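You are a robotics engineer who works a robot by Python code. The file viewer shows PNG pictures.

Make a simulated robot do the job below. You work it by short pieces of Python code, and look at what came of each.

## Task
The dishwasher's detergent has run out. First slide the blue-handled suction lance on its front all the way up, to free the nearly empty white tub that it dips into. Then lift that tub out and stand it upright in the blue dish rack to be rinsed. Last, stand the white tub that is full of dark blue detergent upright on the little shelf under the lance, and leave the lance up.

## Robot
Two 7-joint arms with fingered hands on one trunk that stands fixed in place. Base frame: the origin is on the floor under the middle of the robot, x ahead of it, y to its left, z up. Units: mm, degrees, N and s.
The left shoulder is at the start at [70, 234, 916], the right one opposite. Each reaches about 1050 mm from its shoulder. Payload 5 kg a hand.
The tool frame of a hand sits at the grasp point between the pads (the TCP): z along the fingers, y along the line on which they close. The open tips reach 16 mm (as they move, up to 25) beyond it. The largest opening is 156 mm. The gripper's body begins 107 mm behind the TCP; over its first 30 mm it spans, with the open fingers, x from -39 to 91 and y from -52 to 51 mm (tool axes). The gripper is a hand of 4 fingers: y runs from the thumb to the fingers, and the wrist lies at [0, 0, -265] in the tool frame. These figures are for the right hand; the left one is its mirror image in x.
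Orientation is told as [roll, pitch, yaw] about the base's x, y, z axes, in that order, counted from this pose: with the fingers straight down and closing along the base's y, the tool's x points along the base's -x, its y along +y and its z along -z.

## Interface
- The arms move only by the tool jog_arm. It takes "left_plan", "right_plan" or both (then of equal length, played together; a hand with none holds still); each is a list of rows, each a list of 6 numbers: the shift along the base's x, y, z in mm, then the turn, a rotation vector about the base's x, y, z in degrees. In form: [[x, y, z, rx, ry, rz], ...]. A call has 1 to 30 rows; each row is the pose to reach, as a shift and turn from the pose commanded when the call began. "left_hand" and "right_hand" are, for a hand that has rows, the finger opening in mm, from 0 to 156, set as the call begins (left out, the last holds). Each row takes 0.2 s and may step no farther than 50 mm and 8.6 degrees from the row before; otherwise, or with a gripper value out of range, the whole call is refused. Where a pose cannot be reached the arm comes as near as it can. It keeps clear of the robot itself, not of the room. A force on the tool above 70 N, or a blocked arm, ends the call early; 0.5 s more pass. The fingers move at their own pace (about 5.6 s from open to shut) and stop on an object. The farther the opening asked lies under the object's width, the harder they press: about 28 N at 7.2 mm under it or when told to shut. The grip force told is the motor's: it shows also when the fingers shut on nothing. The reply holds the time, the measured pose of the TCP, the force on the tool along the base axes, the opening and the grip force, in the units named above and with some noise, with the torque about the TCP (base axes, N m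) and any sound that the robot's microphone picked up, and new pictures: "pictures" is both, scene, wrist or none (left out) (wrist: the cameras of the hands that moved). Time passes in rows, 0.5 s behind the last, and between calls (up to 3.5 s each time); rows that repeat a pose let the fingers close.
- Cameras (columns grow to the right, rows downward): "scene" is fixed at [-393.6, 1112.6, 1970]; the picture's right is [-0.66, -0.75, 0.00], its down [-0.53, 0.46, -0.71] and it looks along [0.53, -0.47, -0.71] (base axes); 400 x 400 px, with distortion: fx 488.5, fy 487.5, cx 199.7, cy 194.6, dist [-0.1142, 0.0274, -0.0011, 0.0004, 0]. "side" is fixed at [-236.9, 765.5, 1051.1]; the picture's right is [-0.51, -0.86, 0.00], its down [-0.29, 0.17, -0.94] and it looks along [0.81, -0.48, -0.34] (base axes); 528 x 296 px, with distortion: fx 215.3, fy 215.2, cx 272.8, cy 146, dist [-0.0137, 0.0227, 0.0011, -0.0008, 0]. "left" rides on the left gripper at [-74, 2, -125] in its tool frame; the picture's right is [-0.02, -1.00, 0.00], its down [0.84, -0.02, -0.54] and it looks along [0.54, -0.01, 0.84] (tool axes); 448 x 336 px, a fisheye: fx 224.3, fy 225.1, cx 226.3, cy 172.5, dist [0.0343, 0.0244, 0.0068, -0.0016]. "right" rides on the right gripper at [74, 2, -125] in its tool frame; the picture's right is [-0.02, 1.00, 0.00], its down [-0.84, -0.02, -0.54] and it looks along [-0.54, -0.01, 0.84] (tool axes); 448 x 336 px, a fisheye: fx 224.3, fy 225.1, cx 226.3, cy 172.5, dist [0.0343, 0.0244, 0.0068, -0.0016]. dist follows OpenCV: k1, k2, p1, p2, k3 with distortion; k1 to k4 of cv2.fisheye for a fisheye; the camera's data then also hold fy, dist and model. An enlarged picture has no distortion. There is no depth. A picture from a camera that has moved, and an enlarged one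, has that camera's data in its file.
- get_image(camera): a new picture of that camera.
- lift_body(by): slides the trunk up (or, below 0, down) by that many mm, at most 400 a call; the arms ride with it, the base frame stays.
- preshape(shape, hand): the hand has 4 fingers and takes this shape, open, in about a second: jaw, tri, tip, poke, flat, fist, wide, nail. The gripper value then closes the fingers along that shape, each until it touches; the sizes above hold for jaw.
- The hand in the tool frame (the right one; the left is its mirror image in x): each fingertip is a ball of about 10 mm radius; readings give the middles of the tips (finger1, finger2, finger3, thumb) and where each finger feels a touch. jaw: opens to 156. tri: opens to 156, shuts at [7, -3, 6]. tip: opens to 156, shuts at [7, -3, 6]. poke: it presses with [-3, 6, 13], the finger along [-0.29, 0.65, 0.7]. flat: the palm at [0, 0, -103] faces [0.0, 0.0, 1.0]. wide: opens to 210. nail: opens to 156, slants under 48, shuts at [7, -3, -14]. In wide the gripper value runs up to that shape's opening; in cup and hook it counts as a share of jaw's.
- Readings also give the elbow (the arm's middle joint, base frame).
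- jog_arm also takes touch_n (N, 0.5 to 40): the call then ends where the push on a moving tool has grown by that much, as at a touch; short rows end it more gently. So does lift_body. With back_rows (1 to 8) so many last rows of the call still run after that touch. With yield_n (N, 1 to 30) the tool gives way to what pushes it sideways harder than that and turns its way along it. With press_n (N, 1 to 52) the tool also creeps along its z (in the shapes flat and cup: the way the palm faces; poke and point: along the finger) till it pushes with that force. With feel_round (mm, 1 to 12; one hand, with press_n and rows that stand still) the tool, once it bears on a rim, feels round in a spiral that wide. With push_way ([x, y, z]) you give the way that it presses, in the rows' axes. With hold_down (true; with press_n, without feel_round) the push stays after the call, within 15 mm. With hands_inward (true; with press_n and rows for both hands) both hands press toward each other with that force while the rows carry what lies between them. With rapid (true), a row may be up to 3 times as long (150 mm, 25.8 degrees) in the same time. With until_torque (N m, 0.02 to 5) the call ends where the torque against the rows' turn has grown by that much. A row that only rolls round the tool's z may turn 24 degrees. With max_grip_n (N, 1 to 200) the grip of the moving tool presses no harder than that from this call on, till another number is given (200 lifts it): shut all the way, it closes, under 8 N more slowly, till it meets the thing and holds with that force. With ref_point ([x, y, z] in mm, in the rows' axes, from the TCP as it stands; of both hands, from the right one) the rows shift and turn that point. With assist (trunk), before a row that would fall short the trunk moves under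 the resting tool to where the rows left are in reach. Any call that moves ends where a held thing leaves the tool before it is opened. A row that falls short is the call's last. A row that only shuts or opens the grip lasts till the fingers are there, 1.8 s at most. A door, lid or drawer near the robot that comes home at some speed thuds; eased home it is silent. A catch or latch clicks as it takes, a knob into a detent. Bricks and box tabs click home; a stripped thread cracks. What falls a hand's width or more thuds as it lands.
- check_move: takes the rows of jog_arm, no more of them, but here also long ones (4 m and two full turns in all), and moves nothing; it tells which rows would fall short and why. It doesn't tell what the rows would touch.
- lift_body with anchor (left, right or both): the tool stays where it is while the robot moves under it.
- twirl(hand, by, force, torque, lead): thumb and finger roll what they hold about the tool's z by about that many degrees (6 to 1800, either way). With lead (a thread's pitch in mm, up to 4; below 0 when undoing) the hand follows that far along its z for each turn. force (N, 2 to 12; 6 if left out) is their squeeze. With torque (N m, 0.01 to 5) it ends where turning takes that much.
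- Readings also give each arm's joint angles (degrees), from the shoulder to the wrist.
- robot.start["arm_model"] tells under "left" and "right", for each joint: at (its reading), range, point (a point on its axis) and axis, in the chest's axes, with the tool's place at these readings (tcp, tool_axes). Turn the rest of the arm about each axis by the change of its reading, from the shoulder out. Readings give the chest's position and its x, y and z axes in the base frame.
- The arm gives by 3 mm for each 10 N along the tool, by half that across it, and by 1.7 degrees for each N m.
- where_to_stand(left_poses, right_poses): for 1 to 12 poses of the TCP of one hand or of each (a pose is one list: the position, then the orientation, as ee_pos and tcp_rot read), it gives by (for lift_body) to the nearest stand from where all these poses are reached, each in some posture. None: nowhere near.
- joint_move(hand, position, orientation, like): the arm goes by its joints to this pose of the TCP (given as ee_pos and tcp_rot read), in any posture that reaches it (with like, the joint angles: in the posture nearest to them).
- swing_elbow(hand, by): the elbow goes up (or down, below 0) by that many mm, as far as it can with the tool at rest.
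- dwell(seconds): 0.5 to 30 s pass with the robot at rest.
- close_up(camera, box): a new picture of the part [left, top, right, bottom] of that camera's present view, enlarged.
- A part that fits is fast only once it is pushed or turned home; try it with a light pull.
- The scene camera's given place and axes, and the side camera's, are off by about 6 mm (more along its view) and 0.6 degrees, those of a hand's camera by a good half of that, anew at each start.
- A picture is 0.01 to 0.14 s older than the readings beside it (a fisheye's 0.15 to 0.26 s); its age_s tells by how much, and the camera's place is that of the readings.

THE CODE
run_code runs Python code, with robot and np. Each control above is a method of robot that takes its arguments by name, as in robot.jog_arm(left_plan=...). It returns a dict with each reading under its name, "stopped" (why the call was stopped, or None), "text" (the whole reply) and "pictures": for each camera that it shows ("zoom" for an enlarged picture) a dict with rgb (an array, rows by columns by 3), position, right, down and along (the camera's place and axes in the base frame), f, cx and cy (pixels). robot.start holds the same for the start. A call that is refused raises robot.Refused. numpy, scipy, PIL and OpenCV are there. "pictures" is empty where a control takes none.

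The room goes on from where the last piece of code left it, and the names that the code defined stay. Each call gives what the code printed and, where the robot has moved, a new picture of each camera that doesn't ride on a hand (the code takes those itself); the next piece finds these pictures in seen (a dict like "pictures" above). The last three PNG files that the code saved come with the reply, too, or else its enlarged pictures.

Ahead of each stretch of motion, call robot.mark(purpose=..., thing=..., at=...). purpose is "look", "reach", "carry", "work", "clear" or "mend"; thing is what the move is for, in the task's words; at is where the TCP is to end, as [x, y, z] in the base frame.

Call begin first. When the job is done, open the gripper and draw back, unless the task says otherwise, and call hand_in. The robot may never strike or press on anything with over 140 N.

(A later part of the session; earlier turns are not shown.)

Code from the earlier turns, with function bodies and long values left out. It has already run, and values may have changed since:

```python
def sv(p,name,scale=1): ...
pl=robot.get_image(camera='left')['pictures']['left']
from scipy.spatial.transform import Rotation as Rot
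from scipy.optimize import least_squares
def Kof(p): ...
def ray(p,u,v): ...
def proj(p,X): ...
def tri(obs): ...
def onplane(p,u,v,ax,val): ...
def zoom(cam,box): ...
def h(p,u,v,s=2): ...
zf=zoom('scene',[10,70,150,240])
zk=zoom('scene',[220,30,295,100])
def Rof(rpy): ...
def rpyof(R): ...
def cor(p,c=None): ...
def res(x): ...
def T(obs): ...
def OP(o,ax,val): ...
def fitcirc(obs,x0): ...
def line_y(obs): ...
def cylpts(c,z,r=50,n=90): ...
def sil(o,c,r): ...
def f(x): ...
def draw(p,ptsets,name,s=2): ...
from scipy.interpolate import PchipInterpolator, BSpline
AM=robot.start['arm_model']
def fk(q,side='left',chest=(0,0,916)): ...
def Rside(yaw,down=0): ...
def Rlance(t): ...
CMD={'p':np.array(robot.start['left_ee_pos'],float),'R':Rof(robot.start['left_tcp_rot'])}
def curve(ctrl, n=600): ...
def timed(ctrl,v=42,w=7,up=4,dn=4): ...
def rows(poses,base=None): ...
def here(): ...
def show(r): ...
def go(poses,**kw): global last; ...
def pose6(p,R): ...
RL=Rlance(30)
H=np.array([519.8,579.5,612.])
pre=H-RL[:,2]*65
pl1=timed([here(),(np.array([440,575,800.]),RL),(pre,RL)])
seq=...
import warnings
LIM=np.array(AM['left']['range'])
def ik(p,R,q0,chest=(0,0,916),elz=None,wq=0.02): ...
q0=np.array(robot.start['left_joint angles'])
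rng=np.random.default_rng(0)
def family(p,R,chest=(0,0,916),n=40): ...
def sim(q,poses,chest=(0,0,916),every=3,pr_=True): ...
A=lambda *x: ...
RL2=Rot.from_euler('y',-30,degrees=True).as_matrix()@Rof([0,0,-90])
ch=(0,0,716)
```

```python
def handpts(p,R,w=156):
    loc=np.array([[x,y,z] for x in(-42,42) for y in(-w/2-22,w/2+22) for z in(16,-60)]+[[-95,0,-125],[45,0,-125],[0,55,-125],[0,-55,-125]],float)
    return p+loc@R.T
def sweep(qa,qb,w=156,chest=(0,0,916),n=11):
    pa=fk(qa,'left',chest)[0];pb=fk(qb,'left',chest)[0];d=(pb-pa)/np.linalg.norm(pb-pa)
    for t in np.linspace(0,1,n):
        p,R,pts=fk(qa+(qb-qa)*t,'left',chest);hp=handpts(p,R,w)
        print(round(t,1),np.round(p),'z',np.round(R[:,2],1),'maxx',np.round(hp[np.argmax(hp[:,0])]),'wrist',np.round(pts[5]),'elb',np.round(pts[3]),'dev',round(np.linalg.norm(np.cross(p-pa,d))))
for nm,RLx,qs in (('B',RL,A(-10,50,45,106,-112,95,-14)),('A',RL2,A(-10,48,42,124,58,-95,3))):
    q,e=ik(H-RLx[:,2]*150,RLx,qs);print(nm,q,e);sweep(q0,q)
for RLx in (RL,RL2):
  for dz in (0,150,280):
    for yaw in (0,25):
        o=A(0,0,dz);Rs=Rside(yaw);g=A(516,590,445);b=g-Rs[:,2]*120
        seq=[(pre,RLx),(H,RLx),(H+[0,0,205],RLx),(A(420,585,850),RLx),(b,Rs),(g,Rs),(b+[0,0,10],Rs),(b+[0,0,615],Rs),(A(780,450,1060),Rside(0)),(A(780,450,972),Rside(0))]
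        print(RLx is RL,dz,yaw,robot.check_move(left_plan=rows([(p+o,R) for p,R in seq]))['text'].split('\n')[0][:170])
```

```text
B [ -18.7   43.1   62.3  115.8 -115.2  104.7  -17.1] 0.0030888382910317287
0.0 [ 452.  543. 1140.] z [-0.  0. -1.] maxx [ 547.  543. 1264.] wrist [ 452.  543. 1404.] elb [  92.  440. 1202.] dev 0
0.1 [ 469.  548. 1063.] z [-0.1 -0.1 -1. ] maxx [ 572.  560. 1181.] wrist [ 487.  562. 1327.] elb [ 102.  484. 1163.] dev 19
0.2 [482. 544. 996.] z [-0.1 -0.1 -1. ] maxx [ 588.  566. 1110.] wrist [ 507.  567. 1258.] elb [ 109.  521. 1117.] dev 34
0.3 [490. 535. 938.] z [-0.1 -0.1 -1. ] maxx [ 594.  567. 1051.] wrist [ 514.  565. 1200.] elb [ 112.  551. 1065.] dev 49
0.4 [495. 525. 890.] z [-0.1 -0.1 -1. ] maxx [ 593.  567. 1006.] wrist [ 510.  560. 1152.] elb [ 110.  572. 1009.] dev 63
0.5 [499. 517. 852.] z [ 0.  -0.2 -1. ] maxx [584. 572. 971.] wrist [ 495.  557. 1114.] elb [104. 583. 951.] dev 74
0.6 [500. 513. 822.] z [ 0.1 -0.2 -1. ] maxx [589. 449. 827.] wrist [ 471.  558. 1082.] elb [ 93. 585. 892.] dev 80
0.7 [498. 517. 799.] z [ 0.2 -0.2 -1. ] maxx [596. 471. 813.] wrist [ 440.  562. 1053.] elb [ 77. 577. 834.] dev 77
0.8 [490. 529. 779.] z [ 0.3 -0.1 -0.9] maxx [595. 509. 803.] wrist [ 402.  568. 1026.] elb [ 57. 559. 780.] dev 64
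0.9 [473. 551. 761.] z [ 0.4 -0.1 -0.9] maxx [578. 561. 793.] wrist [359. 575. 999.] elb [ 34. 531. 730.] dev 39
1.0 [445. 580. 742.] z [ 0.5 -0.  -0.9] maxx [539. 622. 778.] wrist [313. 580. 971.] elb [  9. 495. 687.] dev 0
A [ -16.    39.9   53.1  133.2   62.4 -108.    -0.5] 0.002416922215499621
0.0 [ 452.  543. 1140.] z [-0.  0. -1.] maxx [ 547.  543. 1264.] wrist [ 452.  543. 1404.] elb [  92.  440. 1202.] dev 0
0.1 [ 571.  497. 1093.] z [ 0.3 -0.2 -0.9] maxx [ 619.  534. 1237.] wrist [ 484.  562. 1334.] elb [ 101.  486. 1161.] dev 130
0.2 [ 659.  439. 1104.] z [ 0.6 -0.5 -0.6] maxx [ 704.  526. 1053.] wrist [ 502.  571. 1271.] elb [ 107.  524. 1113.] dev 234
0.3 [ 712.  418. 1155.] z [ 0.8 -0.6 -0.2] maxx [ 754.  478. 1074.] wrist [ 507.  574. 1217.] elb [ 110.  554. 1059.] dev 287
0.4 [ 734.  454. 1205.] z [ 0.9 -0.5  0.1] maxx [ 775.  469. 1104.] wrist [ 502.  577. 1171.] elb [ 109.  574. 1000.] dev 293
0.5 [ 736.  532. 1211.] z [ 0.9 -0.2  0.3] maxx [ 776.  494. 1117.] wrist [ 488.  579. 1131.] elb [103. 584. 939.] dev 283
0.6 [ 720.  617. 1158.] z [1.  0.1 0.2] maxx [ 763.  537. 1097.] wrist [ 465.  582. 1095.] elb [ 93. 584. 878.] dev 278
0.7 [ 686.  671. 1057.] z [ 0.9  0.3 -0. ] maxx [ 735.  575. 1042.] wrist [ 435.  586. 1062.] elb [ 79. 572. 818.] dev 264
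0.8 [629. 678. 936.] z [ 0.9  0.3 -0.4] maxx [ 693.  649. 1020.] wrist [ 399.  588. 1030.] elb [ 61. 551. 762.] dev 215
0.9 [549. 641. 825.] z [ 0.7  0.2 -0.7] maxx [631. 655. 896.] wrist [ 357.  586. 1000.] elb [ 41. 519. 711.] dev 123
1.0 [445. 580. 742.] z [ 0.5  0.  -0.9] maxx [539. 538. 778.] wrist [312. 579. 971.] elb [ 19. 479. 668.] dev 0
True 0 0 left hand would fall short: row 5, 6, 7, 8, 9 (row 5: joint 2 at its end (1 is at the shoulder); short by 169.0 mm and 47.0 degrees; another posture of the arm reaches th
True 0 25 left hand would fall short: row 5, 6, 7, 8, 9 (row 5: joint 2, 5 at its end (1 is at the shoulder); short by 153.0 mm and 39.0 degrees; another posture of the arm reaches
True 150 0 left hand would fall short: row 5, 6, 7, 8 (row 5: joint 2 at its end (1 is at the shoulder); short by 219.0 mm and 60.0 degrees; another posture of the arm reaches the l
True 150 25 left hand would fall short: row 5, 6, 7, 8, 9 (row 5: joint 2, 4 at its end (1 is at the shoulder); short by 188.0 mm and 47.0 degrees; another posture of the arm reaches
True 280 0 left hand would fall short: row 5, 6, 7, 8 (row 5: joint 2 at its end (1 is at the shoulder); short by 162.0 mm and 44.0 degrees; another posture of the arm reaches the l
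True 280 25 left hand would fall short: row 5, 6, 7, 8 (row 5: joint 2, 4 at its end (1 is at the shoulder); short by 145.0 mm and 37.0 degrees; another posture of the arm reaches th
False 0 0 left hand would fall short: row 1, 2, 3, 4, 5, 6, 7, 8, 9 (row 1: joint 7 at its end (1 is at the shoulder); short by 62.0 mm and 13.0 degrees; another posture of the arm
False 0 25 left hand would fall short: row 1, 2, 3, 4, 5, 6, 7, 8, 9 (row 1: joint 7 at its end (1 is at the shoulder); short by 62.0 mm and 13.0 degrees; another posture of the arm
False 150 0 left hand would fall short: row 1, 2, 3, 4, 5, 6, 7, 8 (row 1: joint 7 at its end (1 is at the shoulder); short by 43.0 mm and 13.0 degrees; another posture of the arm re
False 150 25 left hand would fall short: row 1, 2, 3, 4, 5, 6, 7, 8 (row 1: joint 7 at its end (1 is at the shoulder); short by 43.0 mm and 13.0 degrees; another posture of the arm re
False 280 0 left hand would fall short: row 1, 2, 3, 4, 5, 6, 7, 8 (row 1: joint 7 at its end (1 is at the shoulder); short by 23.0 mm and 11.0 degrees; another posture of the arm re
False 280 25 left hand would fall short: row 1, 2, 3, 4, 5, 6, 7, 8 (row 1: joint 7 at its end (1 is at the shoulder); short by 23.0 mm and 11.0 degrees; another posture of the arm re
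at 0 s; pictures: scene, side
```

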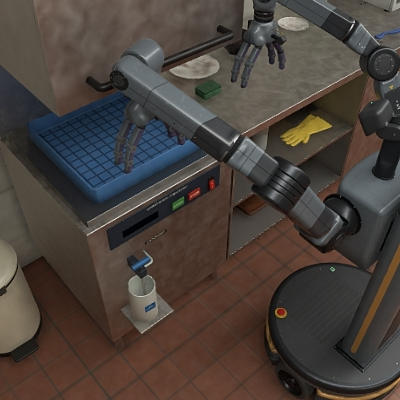

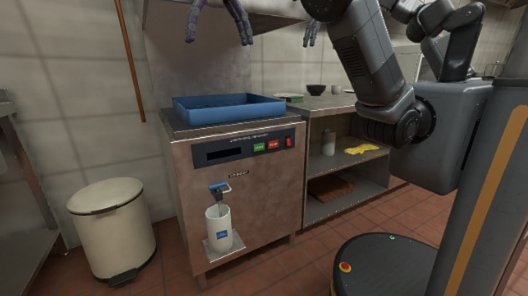

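```python
def sweepcost(qa,qb,w=156,chest=(0,0,916)):
    pa=fk(qa,'left',chest)[0];pb=fk(qb,'left',chest)[0];d=(pb-pa)/np.linalg.norm(pb-pa);mx=0;dv=0
    for t in np.linspace(0,1,21):
        p,R,pts=fk(qa+(qb-qa)*t,'left',chest);mx=max(mx,handpts(p,R,w)[:,0].max());dv=max(dv,np.linalg.norm(np.cross(p-pa,d)))
    return round(mx),round(dv)
for p in (A(410,570,860),A(410,575,800)):
    q=A(-18,43,62,115,-115,104,-17)
    for ez in (740,780,820,850):
        q,e=ik(p,RL,q,elz=ez);print(p,ez,np.round(q),round(e,1),sweepcost(q0,q))
qa,e=ik(A(440,585,860),RL,A(-23,61,68,108,-103,106,-9));print(qa)
for yaw in (0,15,30):
  Rs=Rside(yaw);b=A(516,590,460)-Rs[:,2]*130
  for f_ in family(b,Rs,n=20):
    print(yaw,np.round(f_),sweepcost(qa,f_[:7]))
```

```text
[410. 570. 860.] 740 [ -17.   55.   71.  114. -105.  115.  -10.] 0.5 (585, 92)
[410. 570. 860.] 780 [-33.  58.  80. 114. -98. 108.  -8.] 0.0 (605, 123)
[410. 570. 860.] 820 [-51.  59.  91. 114. -91. 100.  -7.] 0.0 (625, 156)
[410. 570. 860.] 850 [-63.  58.  98. 114. -86.  94.  -7.] 0.0 (638, 178)
[410. 575. 800.] 740 [ -32.   50.   75.  117. -103.  104.  -12.] 0.0 (605, 118)
[410. 575. 800.] 780 [-46.  52.  82. 117. -96.  97. -11.] 0.0 (621, 144)
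[410. 575. 800.] 820 [-59.  53.  89. 117. -91.  90. -10.] 0.0 (636, 167)
[410. 575. 800.] 850 [-66.  53.  92. 117. -88.  86. -10.] 0.2 (643, 179)
[ -22.7   60.3   70.7  109.2 -102.6  108.7   -9.5]
0 [  39.   -6.  117.  102.   52. -115.  -12.  282.  227.  634.] (546, 666)
0 [  39.   -6.  117.  102.   52. -115.  -12.  282.  227.  634.] (546, 666)
0 [-66.  89. -16.  84. -92. -83. -84.  67. 585. 881.] (744, 270)
0 [138.  91. 139.  84. -91. -83. -84.  72. 585. 881.] (542, 1017)
0 [-11.  90. -73.  84. -91. -83. -84.  73. 585. 881.] (774, 330)
0 [  9.  90. -92.  84. -91. -84. -85.  74. 585. 881.] (782, 353)
0 [  9.  90. -92.  84. -91. -84. -85.  74. 585. 881.] (782, 353)
0 [  18.   90. -101.   84.  -91.  -84.  -85.   74.  585.  881.] (786, 364)
0 [  40.   -4.  129.   87. -136.  115.  148.  278.  233.  631.] (535, 251)
0 [  17.   91. -100.  104.   91.   83.   77.   71.  586.  891.] (587, 355)
0 [  6.  91. -89. 104.  92.  84.  77.  73. 586. 892.] (583, 347)
0 [170.  89. 106. 104.  92.  84.  77.  75. 586. 892.] (535, 749)
15 [ -45.   -3.   43.  112.  143.  -30.  -28. -161.  236.  650.] (554, 284)
15 [ -48.    2.   40.  110.  155.  -29.  -37. -174.  266.  664.] (554, 283)
15 [  60.   -4.  136.  112.   38. -115.  -28.  364.  231.  721.] (541, 740)
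15 [  60.   -4.  136.  112.   38. -115.  -28.  364.  231.  721.] (541, 740)
15 [ -64.   42.   17.   97. -123.  -47.  -93. -148.  474.  777.] (667, 190)
15 [ 131.   94.  147.   96.  -78.  -84. -101.   54.  582.  866.] (542, 1031)
15 [  16.   88. -101.   96.  -74.  -87. -100.   77.  583.  869.] (767, 381)
15 [  48.   87. -133.   96.  -72.  -88.  -99.   86.  583.  871.] (772, 420)
15 [  49.   87. -134.   96.  -72.  -88.  -99.   87.  583.  871.] (773, 421)
15 [ -49.    4.   23.  107.    4.   29.  106. -174.  270.  664.] (570, 140)
15 [ -53.   11.   19.  110.   24.   29.   91. -187.  312.  687.] (569, 166)
15 [ -64.   34.   13.  115.   64.   40.   66. -175.  434.  759.] (563, 225)
15 [170.  91. 111. 115. 108.  87.  62.  75. 584. 879.] (535, 734)
15 [170.  91. 111. 115. 108.  87.  62.  75. 584. 879.] (535, 734)
30 [ -48.   -2.   31.  110. -164.  -23.  -84. -171.  236.  658.] (595, 174)
30 [ -48.   -1.   30.  109. -162.  -23.  -86. -172.  241.  660.] (597, 173)
30 [  71.  -10.  147.  119.   45. -105.  -36.  390.  189.  775.] (537, 755)
30 [  71.  -10.  147.  119.   45. -105.  -36.  390.  189.  775.] (537, 755)
30 [ -51.   66.  -18.  102.  -76.  -78. -120.  -28.  551.  798.] (720, 266)
30 [ -17.   80.  -62.  103.  -63.  -91. -115.   59.  574.  826.] (745, 344)
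30 [ -14.   80.  -66.  103.  -62.  -91. -115.   62.  575.  827.] (747, 349)
30 [   6.   81.  -88.  104.  -59.  -94. -114.   81.  576.  832.] (752, 380)
30 [  60.   77. -147.  105.  -50. -101. -108.  140.  572.  844.] (758, 469)
30 [-36. -23.  29. 109. -16.  23. 105. -98. 111. 631.] (563, 99)
30 [  61.  -23.  147.  104. -120.   94.  135.  346.  115.  731.] (535, 295)
30 [-10.  82. -61. 120. 121.  93.  48.  72. 578. 839.] (601, 348)
30 [  29.   83. -102.  120.  125.   97.   50.  101.  578.  845.] (607, 369)
30 [  67.   77. -143.  119.  131.  102.   55.  151.  571.  854.] (610, 388)
at 0 s; pictures: none, as the robot has not moved
```

```python
a=OP(h(zf,447,51),0,593);print('post',a)
print('bar',OP(h(zf,530,90),2,a[2]),OP(h(zk,20,135),2,a[2]),OP(h(zk,100,100),2,a[2]))
def segdist_bar(a,b,xz):
    t=np.linspace(0,1,30)[:,None];X=a+(b-a)*t;return np.hypot(X[:,0]-xz[0],X[:,2]-xz[1]).min()
bar=(OP(h(zf,530,90),2,a[2])[0],a[2])
p,R,pts=fk(q0);print('now',segdist_bar(p,pts[5],bar))
for tilt in (30,40):
  Rx=Rlance(tilt)
  for p in (A(400,575,740),A(380,575,700),A(420,578,720)):
    for j1 in (10,0,-10):
        def f(q):
            pp,RR,pts=fk(q);return list(pp-p)+list(200*Rot.from_matrix(RR@Rx.T).as_rotvec())+[0.2*(q[0]-j1)]
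        q=least_squares(f,A(0,30,55,112,-130,108,-28),bounds=(LIM[:,0],LIM[:,1])).x
        dm=min(segdist_bar(fk(q0+(q-q0)*t)[0],fk(q0+(q-q0)*t)[2][5],bar) for t in np.linspace(0,.5,26))
        print(tilt,p,np.round(q),sweepcost(q0,q),round(dm),np.round(fk(q)[2][3]))
```

```text
post [ 593.   616.4 1319.3]
bar [ 531.2  604.  1319.3] [ 530.6  221.2 1319.3] [ 531.2  191.2 1319.3]
now 79.42550671842108
30 [400. 575. 740.] [ -12.   33.   67.  121. -122.  115.  -24.] (581, 84) 44 [ 27. 451. 641.]
30 [400. 575. 740.] [ -12.   33.   67.  121. -122.  115.  -24.] (581, 84) 44 [ 27. 451. 642.]
30 [400. 575. 740.] [ -12.   33.   67.  121. -122.  115.  -24.] (581, 84) 44 [ 27. 451. 642.]
30 [380. 575. 700.] [ -11.   24.   69.  124. -127.  115.  -32.] (581, 93) 46 [ 21. 405. 612.]
30 [380. 575. 700.] [ -11.   24.   69.  124. -127.  115.  -32.] (581, 93) 45 [ 21. 406. 612.]
30 [380. 575. 700.] [ -11.   24.   69.  124. -126.  115.  -32.] (581, 93) 45 [ 21. 406. 612.]
30 [420. 578. 720.] [  -7.   30.   63.  120. -128.  115.  -28.] (578, 71) 48 [ 51. 434. 627.]
30 [420. 578. 720.] [  -7.   30.   63.  120. -128.  115.  -27.] (578, 71) 48 [ 50. 435. 627.]
30 [420. 578. 720.] [ -10.   32.   63.  120. -125.  113.  -26.] (582, 75) 46 [ 35. 444. 635.]
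40 [400. 575. 740.] [  -2.   20.   71.  125. -127.  115.  -35.] (574, 87) 51 [ 69. 386. 598.]
40 [400. 575. 740.] [  -2.   21.   71.  125. -127.  115.  -35.] (574, 87) 51 [ 69. 386. 598.]
40 [400. 575. 740.] [ -10.   24.   71.  125. -121.  109.  -30.] (584, 100) 46 [ 27. 405. 611.]
40 [380. 575. 700.] [  -1.   12.   74.  127. -132.  115.  -43.] (574, 94) 52 [ 71. 337. 579.]
40 [380. 575. 700.] [  -1.   12.   74.  127. -132.  115.  -43.] (574, 94) 52 [ 71. 337. 579.]
40 [380. 575. 700.] [ -10.   16.   73.  127. -124.  109.  -38.] (584, 109) 48 [ 22. 358. 589.]
40 [420. 578. 720.] [   3.   16.   69.  124. -135.  115.  -40.] (576, 76) 55 [ 98. 362. 589.]
40 [420. 578. 720.] [  -0.   18.   68.  124. -132.  113.  -37.] (578, 80) 53 [ 82. 371. 591.]
40 [420. 578. 720.] [ -10.   23.   68.  123. -123.  106.  -31.] (587, 96) 47 [ 28. 399. 607.]
at 0 s; pictures: none, as the robot has not moved
```

```python
def lin(seq,start=None,v=25,w=4):
    out=[];a=start or here()
    for b in seq:
        rv=Rot.from_matrix(b[1]@a[1].T).as_rotvec();n=max(1,int(np.ceil(max(np.linalg.norm(b[0]-a[0])/v,np.degrees(np.linalg.norm(rv))/w))))
        out+=[(a[0]+(b[0]-a[0])*t,Rot.from_rotvec(rv*t).as_matrix()@a[1]) for t in np.arange(1,n+1)/n];a=b
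    return out
Rs=Rside(0);g=A(516,590,445);b=g-Rs[:,2]*120
seq=[(pre,RL),(H,RL),(H+[0,0,205],RL),(A(420,585,850),RL),(b,Rs),(g,Rs),(b+[0,0,10],Rs),(b+[0,0,615],Rs),(A(780,450,1060),Rside(0)),(A(780,450,972),Rside(0))]
sim(q0,lin(seq),every=5)
for yaw in (-15,-30):
  for dz in (0,180):
        o=A(0,0,dz);Rs=Rside(yaw);b=g-Rs[:,2]*120
        seq=[(pre,RL),(H,RL),(H+[0,0,205],RL),(A(420,585,850),RL),(b,Rs),(g,Rs),(b+[0,0,10],Rs),(b+[0,0,615],Rs),(A(780,450,1060),Rs),(A(780,450,972),Rs)]
        print(dz,yaw,robot.check_move(left_plan=rows([(p+o,R) for p,R in seq]))['text'].split('\n')[0][:170])
```

```text
[ 459.  552. 1041.] [ 14. 137. -13.  76. -40. 100. -90.] [  40.  477. 1170.] 0.0
[467. 559. 943.] [ 25. 134. -27.  91. -41.  84. -71.] [  -1.  497. 1140.] 0.0
[474. 566. 845.] [ 31. 134. -42. 102. -42.  65. -56.] [ -27.  503. 1123.] 0.0
[481. 574. 747.] [ 32. 133. -54. 110. -44.  45. -41.] [ -30.  507. 1115.] 0.0
[498. 580. 650.] [ 23. 128. -59. 112. -46.  25. -27.] [   8.  527. 1102.] 0.0
[520. 580. 680.] [ 21. 129. -53. 110. -45.  29. -25.] [  16.  524. 1109.] 0.0
[520. 580. 794.] [ 26. 136. -47. 108. -40.  42. -25.] [ -14.  495. 1137.] 0.0
[440. 584. 843.] [ 40. 146. -55. 114. -38.  49. -31.] [ -93.  454. 1138.] 0.0
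[416. 586. 790.] [ 53. 147. -68. 125. -53.  36. -37.] [-144.  450. 1094.] 0.0
[412. 587. 715.] [ 59. 146. -85. 131. -71.  14. -48.] [-162.  457. 1061.] 0.0
[408. 588. 640.] [  63.  139. -104.  128.  -88.  -10.  -58.] [-152.  486. 1022.] 0.0
[403. 589. 565.] [  69.  127. -123.  116. -100.  -34.  -68.] [-114.  530.  968.] 0.0
[399. 589. 490.] [  81.  110. -147.   96. -103.  -60.  -78.] [-34. 571. 904.] 0.0
[444. 590. 445.] [  63.   83. -145.   80.  -85.  -81.  -84.] [113. 580. 864.] 0.0
[468. 590. 449.] [  65.   82. -144.   79.  -85.  -79.  -84.] [118. 579. 864.] 0.0
[396. 590. 503.] [  64.  100. -138.   91.  -99.  -74.  -84.] [ 21. 583. 913.] 0.0
[396. 590. 624.] [  57.  122. -116.  108. -110.  -59.  -77.] [-74. 546. 993.] 0.0
[396. 590. 745.] [  49.  139. -100.  120. -113.  -52.  -66.] [-120.  487. 1072.] 0.0
[396. 590. 866.] [  39.  147.  -87.  121. -108.  -59.  -57.] [-103.  452. 1133.] 29.5
[396. 590. 987.] [  79.  147.  -72.  120. -164.  -34.    1.] [-201.  451.  979.] 58.5
[ 441.  574. 1060.] [  74.  147.  -59.  125. -164.  -21.   11.] [-195.  448. 1008.] 38.2
[ 554.  532. 1060.] [  54.  143.  -40.  127. -163.   -3.   20.] [-131.  461. 1096.] 0.0
[ 667.  491. 1060.] [  31.  132.  -21.  118. -161.    9.   20.] [ -20.  503. 1125.] 0.0
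[ 780.  450. 1060.] [   1.  129.    4.  105. -160.   15.   20.] [  99.  504. 1141.] 0.0
[780. 450. 972.] [  -3.  110.    8.  109. -164.   20.    5.] [ 108.  561. 1042.] 0.0
0 -15 left hand would fall short: row 5, 6, 7, 8 (row 5: joint 2, 7 at its end (1 is at the shoulder); short by 145.0 mm and 42.0 degrees; another posture of the arm reaches th
180 -15 left hand would fall short: row 5, 6, 7, 8 (row 5: joint 2 at its end (1 is at the shoulder); short by 202.0 mm and 59.0 degrees; another posture of the arm reaches the l
0 -30 left hand would fall short: row 5, 6, 7, 8 (row 5: joint 2, 7 at its end (1 is at the shoulder); short by 114.0 mm and 36.0 degrees; another posture of the arm reaches th
180 -30 left hand would fall short: row 5, 6, 7, 8 (row 5: joint 2, 7 at its end (1 is at the shoulder); short by 62.0 mm and 19.0 degrees; another posture of the arm reaches the
at 0 s; pictures: scene, side
```

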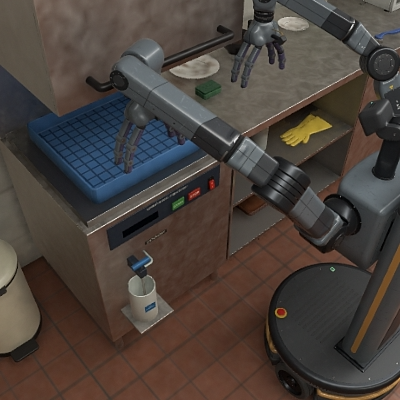

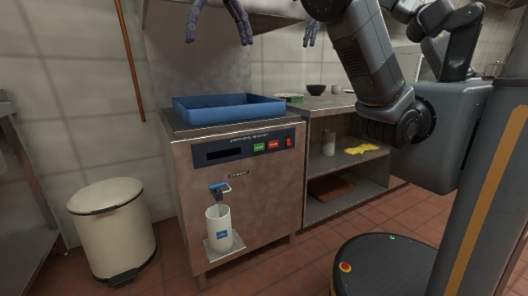

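```python
AX=np.array(AM['left']['axis']);AX/=np.linalg.norm(AX,axis=1)[:,None];PT=np.array(AM['left']['point']);AT=np.array(AM['left']['at'])
def rod(a,t):
    K=np.array([[0,-a[2],a[1]],[a[2],0,-a[0]],[-a[1],a[0],0]]);return np.eye(3)+np.sin(t)*K+(1-np.cos(t))*K@K
def fkj(q,cz=916):
    R=np.eye(3);t=np.zeros(3);ps=[];ax=[]
    for i in range(7):
        ps.append(R@PT[i]+t);ax.append(R@AX[i]);Ri=rod(AX[i],np.radians(q[i]-AT[i]));t=R@(PT[i]-Ri@PT[i])+t;R=R@Ri
    p=R@np.array(AM['left']['tcp'])+t;ps=np.array(ps);ax=np.array(ax)
    return p+[0,0,cz],R@np.array(AM['left']['tool_axes']).T,np.r_[np.cross(ax,p-ps).T,200*ax.T],ps+[0,0,cz]
def ikl(p,R,q,cz=916):
    q=q.copy()
    for it in range(12):
        pp,RR,J,_=fkj(q,cz);e=np.r_[p-pp,200*Rot.from_matrix(R@RR.T).as_rotvec()]
        if np.linalg.norm(e)<.3: break
        dq=J.T@np.linalg.solve(J@J.T+100*np.eye(6),e)
        bl=((q<=LIM[:,0]+.01)&(dq<0))|((q>=LIM[:,1]-.01)&(dq>0))
        if bl.any(): J[:,bl]=0;dq=J.T@np.linalg.solve(J@J.T+100*np.eye(6),e)
        q=np.clip(q+np.degrees(dq),LIM[:,0],LIM[:,1])
    return q,np.linalg.norm(e)
def run(q,poses,cz=916,v=0):
    em=0;mg=999;st=0
    for i,(p,R) in enumerate(poses):
        q2,e=ikl(p,R,q,cz);st=max(st,abs(q2-q).max());q=q2;em=max(em,e);mg=min(mg,np.minimum(q-LIM[:,0],LIM[:,1]-q).min())
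        if v and i%v==0: print('   ',np.round(p),np.round(q),np.round(fkj(q,cz)[3][3]),round(e))
    return q,(round(em),round(mg),round(st))
top=H+[0,0,205]
qa,_=run(q0,lin([(pre,RL),(H,RL),(top,RL),(top+[-30,0,55],RL),(A(430,590,880),RL)]));print(qa)
for yaw in (15,0,-15):
  Rs=Rside(yaw);b=g-Rs[:,2]*130;b2=A(405,600,455)
  for f_ in family(b+[0,0,20],Rs,n=25):
    if f_[0]>60 or f_[7]>200: continue
    q,r1=run(f_[:7],lin([(g,Rs),(b2,Rs),(b2+[0,0,610],Rs),(A(780,450,1065),Rs),(A(780,450,972),Rs)],(b+[0,0,20],Rs)))
    print(yaw,np.round(f_),sweepcost(qa,f_[:7]),r1,np.round(q))
```

```text
[ 43.8 145.4 -52.6 111.4 -39.4  55.6 -29.1]
15 [-24. -23.  60. 116. 105. -48.  -7. -54. 122. 605.] (806, 407) (13, 0, 67) [ 46. -23.  26. 113. -11. -56.  62.]
15 [-24. -23.  60. 116. 105. -48.  -7. -54. 122. 605.] (806, 407) (13, 0, 67) [ 46. -23.  26. 113. -11. -56.  62.]
15 [-24. -23.  60. 116. 105. -48.  -7. -54. 122. 605.] (806, 407) (13, 0, 67) [ 46. -23.  26. 113. -11. -56.  62.]
15 [-24. -23.  60. 116. 105. -48.  -7. -54. 122. 605.] (806, 407) (13, 0, 67) [ 46. -23.  26. 113. -11. -56.  62.]
15 [ -41.   -9.   47.  114.  129.  -34.  -19. -141.  200.  635.] (822, 406) (38, 0, 114) [ 35.  -3.  12. 113.  -7. -56.  85.]
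15 [ -57.   18.   32.  104. -164.  -31.  -67. -190.  360.  713.] (737, 379) (450, 0, 90) [ -66.   98.   80.  111. -160.   46.  -17.]
15 [ -66.   83.  -14.   97.  -80.  -81. -101.   39.  582.  867.] (718, 245) (624, 0, 248) [ 154.   75. -144.  111. -160.   45.   -5.]
15 [  35.   88. -120.   97.  -73.  -87. -100.   79.  584.  875.] (594, 186) (344, 0, 238) [  78.  -23.   83.   98. -164.   79.  172.]
15 [  45.   88. -130.   97.  -73.  -88. -100.   81.  584.  875.] (582, 184) (328, 0, 89) [ 154.   75. -144.  111. -160.   45.   -5.]
15 [  50.   88. -136.   97.  -73.  -88. -100.   83.  584.  875.] (577, 183) (714, 0, 283) [ 45.  78. -43. 114.  -1. -48. 172.]
15 [ -36.  -12.   38.  101.  -38.   37.  137. -115.  179.  620.] (732, 432) (61, 0, 88) [ 31.   8.   7. 114.  -6. -56.  96.]
15 [  22.   90. -102.  116.  108.   87.   62.   76.  585.  884.] (572, 169) (212, 0, 79) [-12. 147.  -6. 115. 164.  42.  71.]
15 [-30.  90. -49. 116. 108.  87.  62.  76. 585. 884.] (599, 247) (212, 0, 79) [-12. 147.  -6. 115. 164.  42.  71.]
0 [ -66.   46.   27.   90. -148.  -49.  -65. -133.  495.  793.] (759, 338) (1155, 0, 344) [  46.  -12.   46.  107. -155.   69. -142.]
0 [  7.  90. -90.  85. -91. -83. -85.  73. 585. 886.] (619, 213) (840, 0, 236) [140. -21. 126. 106. -32. -64. -23.]
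0 [-33.  91. -51.  85. -90. -84. -85.  75. 585. 887.] (680, 222) (840, 0, 236) [140. -21. 126. 106. -32. -64. -23.]
0 [-52.  91. -32.  85. -90. -84. -85.  77. 585. 887.] (705, 234) (840, 0, 236) [140. -21. 126. 106. -32. -64. -23.]
0 [-66.  91. -19.  85. -89. -85. -85.  81. 585. 887.] (721, 246) (840, 0, 236) [140. -21. 126. 106. -32. -64. -23.]
0 [ -64.   39.   16.  101.   36.   45.   98. -157.  461.  770.] (677, 375) (67, 0, 65) [-66.  91.  66. 112.   8. -23. 172.]
0 [  45.   93. -127.  105.   90.   82.   77.   63.  586.  895.] (545, 109) (336, 0, 151) [ 22.  84. -21. 112.   3. -24. 172.]
0 [  41.   93. -124.  105.   90.   82.   77.   64.  586.  896.] (547, 112) (365, 0, 162) [ 22.  84. -21. 112.   3. -24. 172.]
0 [  19.   92. -102.  105.   91.   83.   77.   70.  586.  896.] (560, 137) (178, 0, 83) [ 22.  84. -21. 112.   3. -24. 172.]
0 [-24.  92. -60. 105.  93.  84.  77.  80. 586. 897.] (585, 201) (320, 0, 110) [ 22.  84. -21. 112.   3. -24. 172.]
-15 [-21.   8.  64.  88. 113. -79.  -4. -37. 314. 590.] (806, 340) (3, 7, 24) [-54.  90.  53. 106.  15.  -0. 165.]
-15 [  22.    3.  101.   88.   66. -115.   -4.  197.  281.  590.] (686, 371) (0, 0, 4) [ 33.  18.  21. 110.  48. -65.  68.]
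-15 [ -66.   78.    1.   70. -124.  -76.  -65.   19.  578.  858.] (762, 293) (24, 0, 33) [  -0.  108.    4.  100. -164.   -4.    3.]
-15 [ -37.   87.  -40.   69. -111.  -83.  -68.   67.  583.  870.] (703, 258) (24, 0, 33) [  -0.  108.    4.  100. -164.   -4.    3.]
-15 [ -30.   87.  -47.   69. -110.  -84.  -68.   69.  583.  870.] (692, 256) (24, 0, 33) [  -0.  108.    4.  100. -164.   -4.    3.]
-15 [   1.   88.  -79.   69. -108.  -85.  -69.   76.  583.  871.] (634, 252) (24, 0, 33) [  -0.  108.    4.  100. -164.   -4.    3.]
-15 [  36.   88. -117.   69. -106.  -86.  -69.   84.  583.  872.] (576, 254) (24, 0, 27) [  -0.  108.    4.  100. -164.   -4.    3.]
-15 [-57.  89. -26.  88.  74.  84.  93.  69. 585. 880.] (614, 231) (21, 0, 39) [  4.  88.  -4. 107.  21.  -2. 158.]
-15 [  21.   90. -105.   88.   75.   85.   93.   74.  585.  881.] (552, 97) (21, 0, 39) [  4.  88.  -4. 107.  21.  -2. 158.]
at 0 s; pictures: none, as the robot has not moved
```

```python
pre=H-RL[:,2]*60
pl1=timed([here(),(A(425,575,780),RL),(pre,RL)],v=40,w=6.5)
print(len(pl1),robot.check_move(left_plan=rows(pl1+[(H,RL),(H+[0,0,230],RL)]))['text'])
robot.mark(purpose='reach',thing='blue handle of the suction lance',at=[float(x) for x in H])
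r=go(pl1,left_hand=46,pictures='wrist')
w1=robot.get_image(camera='left')['pictures']['left'];w1['cam']='left'
def hcyl(c,n=24):
    a=np.linspace(0,2*np.pi,n);return np.concatenate([np.stack([c[0]+10*np.cos(a),np.full(n,c[1]+s),c[2]+10*np.sin(a)],1) for s in(-35,35)])
draw(w1,[hcyl(H),cylpts([516.3,590.5],494.7,50,60)],'a.png')
```

```text
20 every row is in reach
left fingertips at the last pose, as now bent (base frame): [[447.0, 601.0, 792.0], [447.0, 557.0, 792.0], [599.0, 557.0, 880.0], [599.0, 601.0, 880.0]]
time_s: 4.3
left_ee_pos: [489.2, 579.2, 662.3]
left_tcp_rot: [-30.0, 0.1, 89.9]
left_contact_force: [-0.1, 0.7, -0.6]
left_ft_torque: [0.02, 0.04, 0.05]
left_width: 45.2
left_grasp_force: 0.1
left_shape: jaw
left_fingertips: [[-22.1, 31.3, 6.1], [21.8, 31.0, 5.8], [21.4, -31.8, 6.0], [-22.1, -31.6, 5.4]]
left_joint angles: [36.0, 125.8, -63.4, 112.0, -57.6, 32.6, -19.9]
left_elbow: [-24.1, 536.4, 1069.7]
left joints allow a turn about the tool's z of: [160.0, -260.0]
trunk travel left (down, up): [-301.0, 639.0]
chest position: [0.3, 0.5, 915.9]
at 4 s; pictures: scene, side, a.png
```

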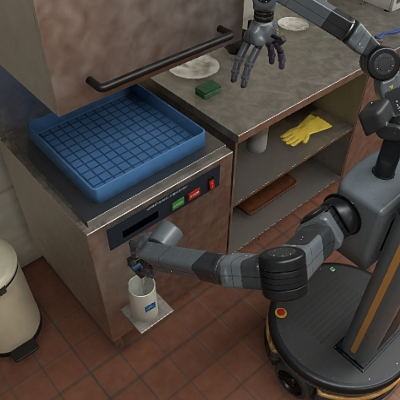

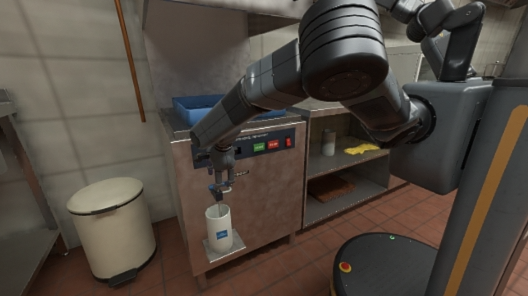

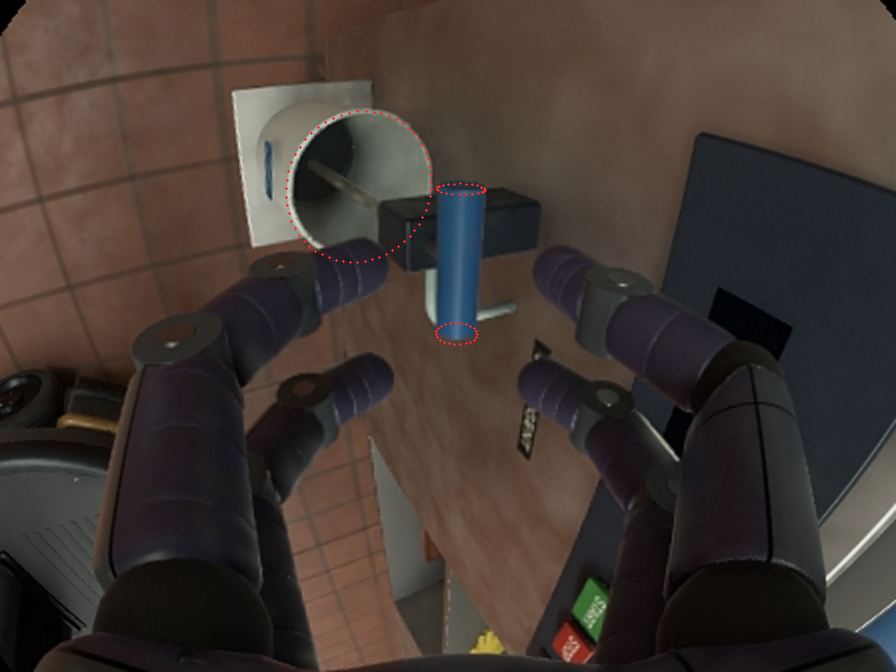

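```python
def intool(o,r,xt):
    oo,d=ray(cor(o[0]),o[1],o[2]);R=Rof(r['left_tcp_rot']);oo=R.T@(oo-np.array(r['left_ee_pos']));d=R.T@d
    return oo+d*(xt-oo[0])/d[0]
for nm,uv in (('f PIP',(178,336)),('f DIP',(281,267)),('thumb IP',(622,283))): print(nm,intool(h(w1,*uv),r,-34))
print('thumb MP',intool(h(w1,735,380),r,-22),'tips',intool(h(w1,362,266),r,-22),intool(h(w1,560,272),r,-22))
for nm,uv in (('f PIP',(125,353)),('f DIP',(165,278))): print('open',nm,intool(h(pl,*uv),robot.start,-34))
zs=zoom('side',[185,140,265,215]);zs['cam']='side';sv(zs,'a.png',2)
zu=zoom('scene',[230,115,290,175]);zu['cam']='scene';draw(zu,[cylpts([849.4,-350.1],446,50,40)],'b.png')
```

```text
f PIP [-34.   57.4 -57.4]
f DIP [-34.   46.2 -22.9]
thumb IP [-34.  -41.1 -27.5]
thumb MP [-22.  -65.9 -51.7] tips [-22.   30.7   6. ] [-22.  -33.4   5.6]
open f PIP [-34.   66.6 -65.1]
open f DIP [-34.   78.5 -30.2]
at 4 s; pictures: a.png, b.png
```

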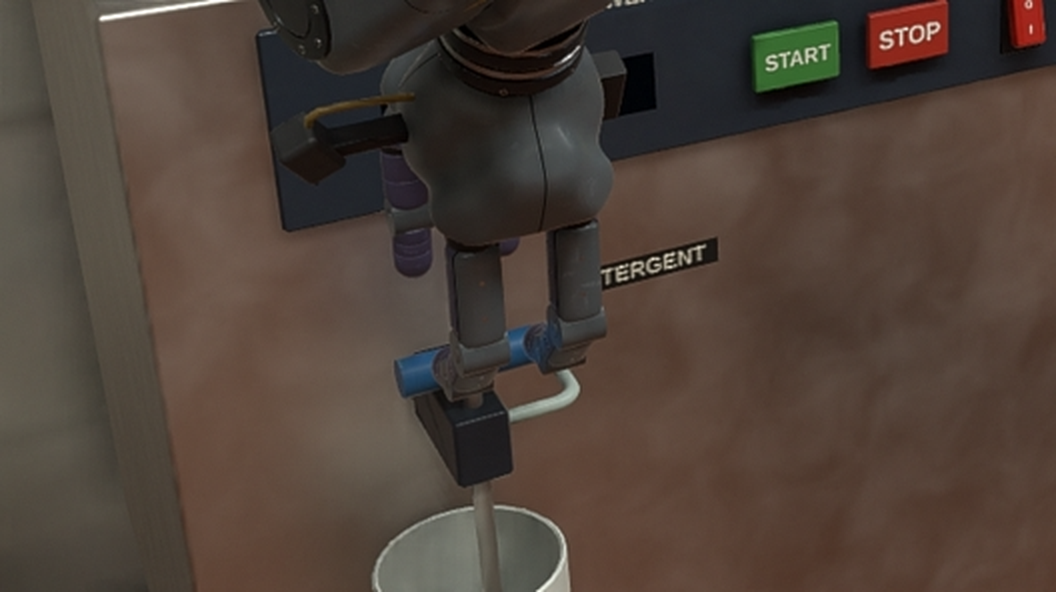

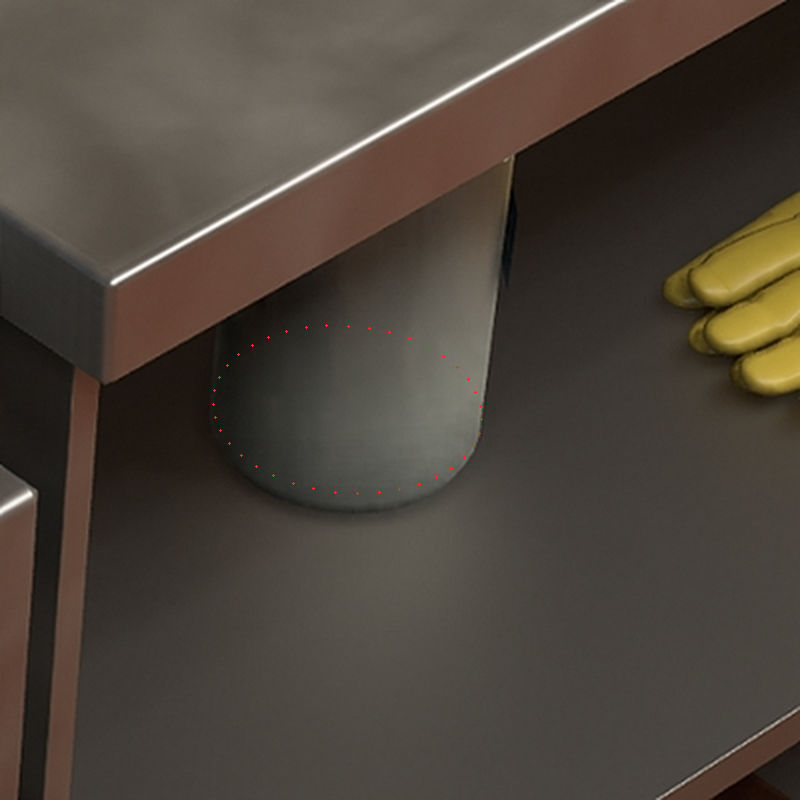

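```python
print('lance tip',OP(h(w1,311,163),0,519.8))
r=go(timed([here(),(H+[0,0,1],RL)],v=25,up=2,dn=3),left_hand=36)
if not r['stopped']:
    r=go([here()],left_hand=0)
    w2=robot.get_image(camera='left')['pictures']['left'];w2['cam']='left';sv(w2,'a.png',2)
```

```text
lance tip [519.8 584.  328.8]
time_s: 5.8
left_ee_pos: [519.5, 579.9, 612.4]
left_tcp_rot: [-30.0, 0.1, 89.9]
left_contact_force: [-0.4, 0.4, -0.8]
left_ft_torque: [0.03, 0.02, -0.01]
left_width: 36.8
left_grasp_force: 0.0
left_shape: jaw
left_fingertips: [[-21.9, 28.0, 5.8], [22.5, 27.5, 6.6], [22.2, -26.4, 5.7], [-21.6, -27.7, 5.9]]
left_joint angles: [29.3, 117.9, -60.2, 106.8, -62.3, 29.0, -16.0]
left_elbow: [14.3, 557.1, 1047.3]
left joints allow a turn about the tool's z of: [160.0, -300.0]
trunk travel left (down, up): [-301.0, 639.0]
chest position: [0.3, 0.4, 915.9]
time_s: 8.3
left_ee_pos: [521.1, 579.6, 614.3]
left_tcp_rot: [-30.0, 0.0, 90.0]
left_contact_force: [2.2, -0.1, -0.2]
left_mean force: [0.68, -0.22, -0.13]
left_ft_torque: [0.06, 0.06, 0.03]
left_width: 16.5
left_grasp_force: 28.3
left_shape: jaw
left_fingertips: [[-22.1, 15.8, 6.4], [21.9, 16.2, 5.4], [22.6, -14.3, 4.0], [-21.9, -14.9, 4.4]]
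left_touch: [[-21.8, 10.3, 2.5], [22.0, 10.4, 2.7], [22.4, -8.5, 3.1], [-21.7, -8.4, 3.2]]
left_joint angles: [29.1, 118.0, -60.0, 106.9, -62.5, 29.0, -15.8]
left_elbow: [15.2, 555.4, 1051.1]
left joints allow a turn about the tool's z of: [160.0, -300.0]
trunk travel left (down, up): [-301.0, 639.0]
chest position: [0.8, 0.7, 915.8]
at 8 s; pictures: scene, side, a.png
```

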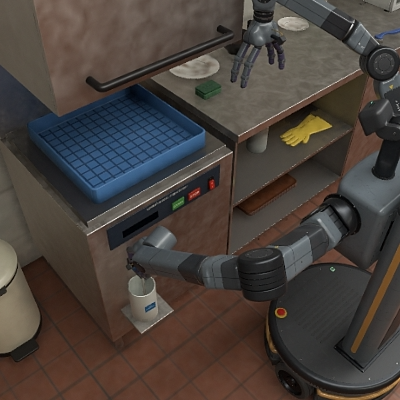

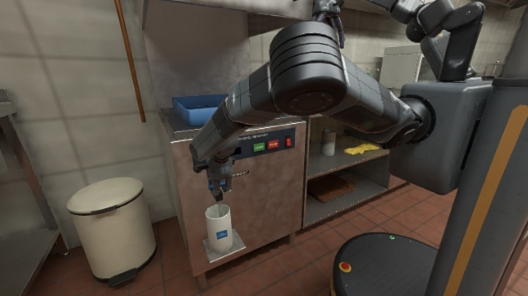

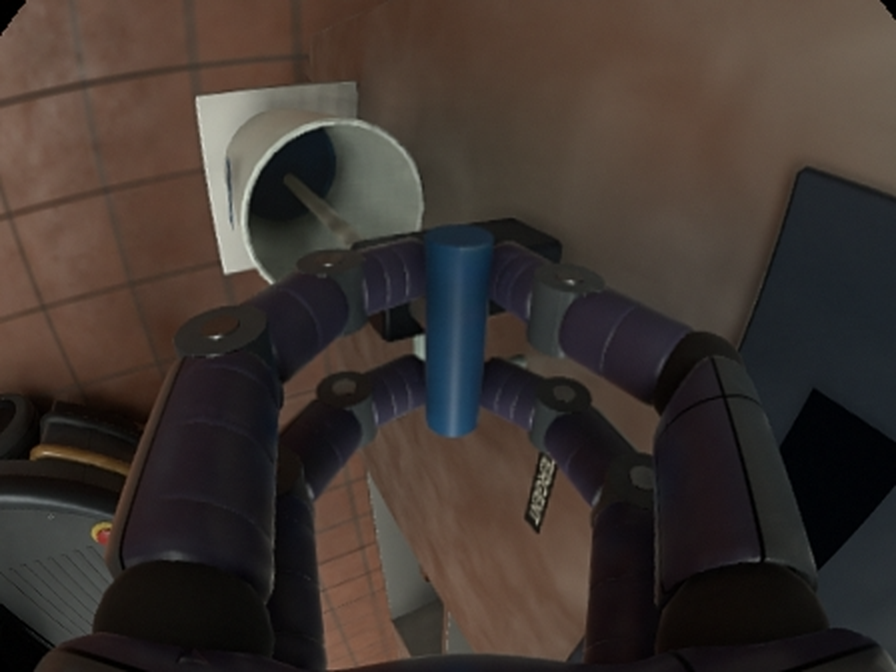

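```python
robot.mark(purpose='work',thing='suction lance, slid all the way up',at=[520.,579.5,815.])
r=go(timed([here(),(H+[0.5,0,161],RL)],v=20,up=4,dn=3))
```

```text
time_s: 11.1
left_ee_pos: [520.6, 580.1, 773.5]
left_tcp_rot: [-29.9, 0.0, 89.9]
left_contact_force: [2.4, 0.6, -5.0]
left_ft_torque: [0.06, 0.03, -0.04]
left_width: 16.5
left_grasp_force: 28.0
left_shape: jaw
left_fingertips: [[-22.6, 16.3, 4.6], [21.9, 16.2, 5.4], [22.6, -14.3, 4.0], [-21.9, -14.9, 4.4]]
left_touch: [[-21.2, 10.6, 3.6], [23.0, 9.6, 3.7], [21.9, -8.7, 2.8], [-22.2, -9.6, 3.8]]
left_joint angles: [35.1, 127.6, -49.3, 107.3, -54.2, 46.0, -16.8]
left_elbow: [-25.2, 527.7, 1091.0]
left joints allow a turn about the tool's z of: [160.0, -210.0]
trunk travel left (down, up): [-301.0, 639.0]
chest position: [0.6, 0.9, 915.9]
at 11 s; pictures: scene, side
```

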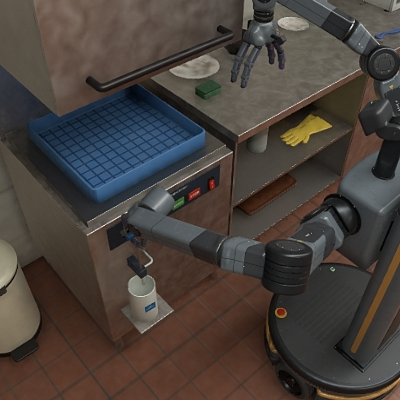

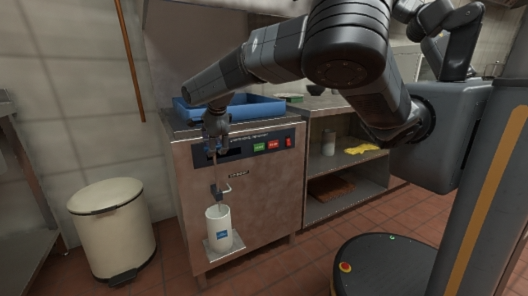

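```python
p0=CMD['p'].copy()
r=go([(p0+[0,0,4*i],RL) for i in range(1,21)],touch_n=8)
zs=zoom('side',[180,120,260,230]);zs['cam']='side';sv(zs,'a.png',2)
zs2=zoom('side',[200,180,240,215]);zs2['cam']='side';sv(zs2,'b.png',2)
```

```text
time_s: 14.2
left_ee_pos: [520.6, 580.3, 815.4]
left_tcp_rot: [-29.9, 0.1, 90.0]
left_contact_force: [0.9, 0.9, -8.4]
left_ft_torque: [0.02, 0.01, 0.0]
left_width: 16.1
left_grasp_force: 27.9
left_shape: jaw
left_fingertips: [[-22.1, 16.3, 6.1], [22.0, 15.6, 5.3], [22.1, -13.5, 5.1], [-22.0, -13.9, 4.2]]
left_touch: [[-22.7, 10.8, 3.2], [22.3, 11.5, 3.2], [22.7, -8.1, 3.2], [-21.4, -8.1, 3.0]]
left_joint angles: [35.7, 129.1, -45.4, 105.7, -52.3, 50.9, -16.7]
left_elbow: [-28.5, 518.4, 1096.3]
left joints allow a turn about the tool's z of: [160.0, -210.0]
trunk travel left (down, up): [-302.0, 638.0]
chest position: [0.7, 0.7, 916.7]
stopped in row 13 (left hand): the force on the tool changed by as much as was asked; the commanded pose now lies on the row's line, as far along as the tool got
at 14 s; pictures: scene, side, a.png, b.png
```

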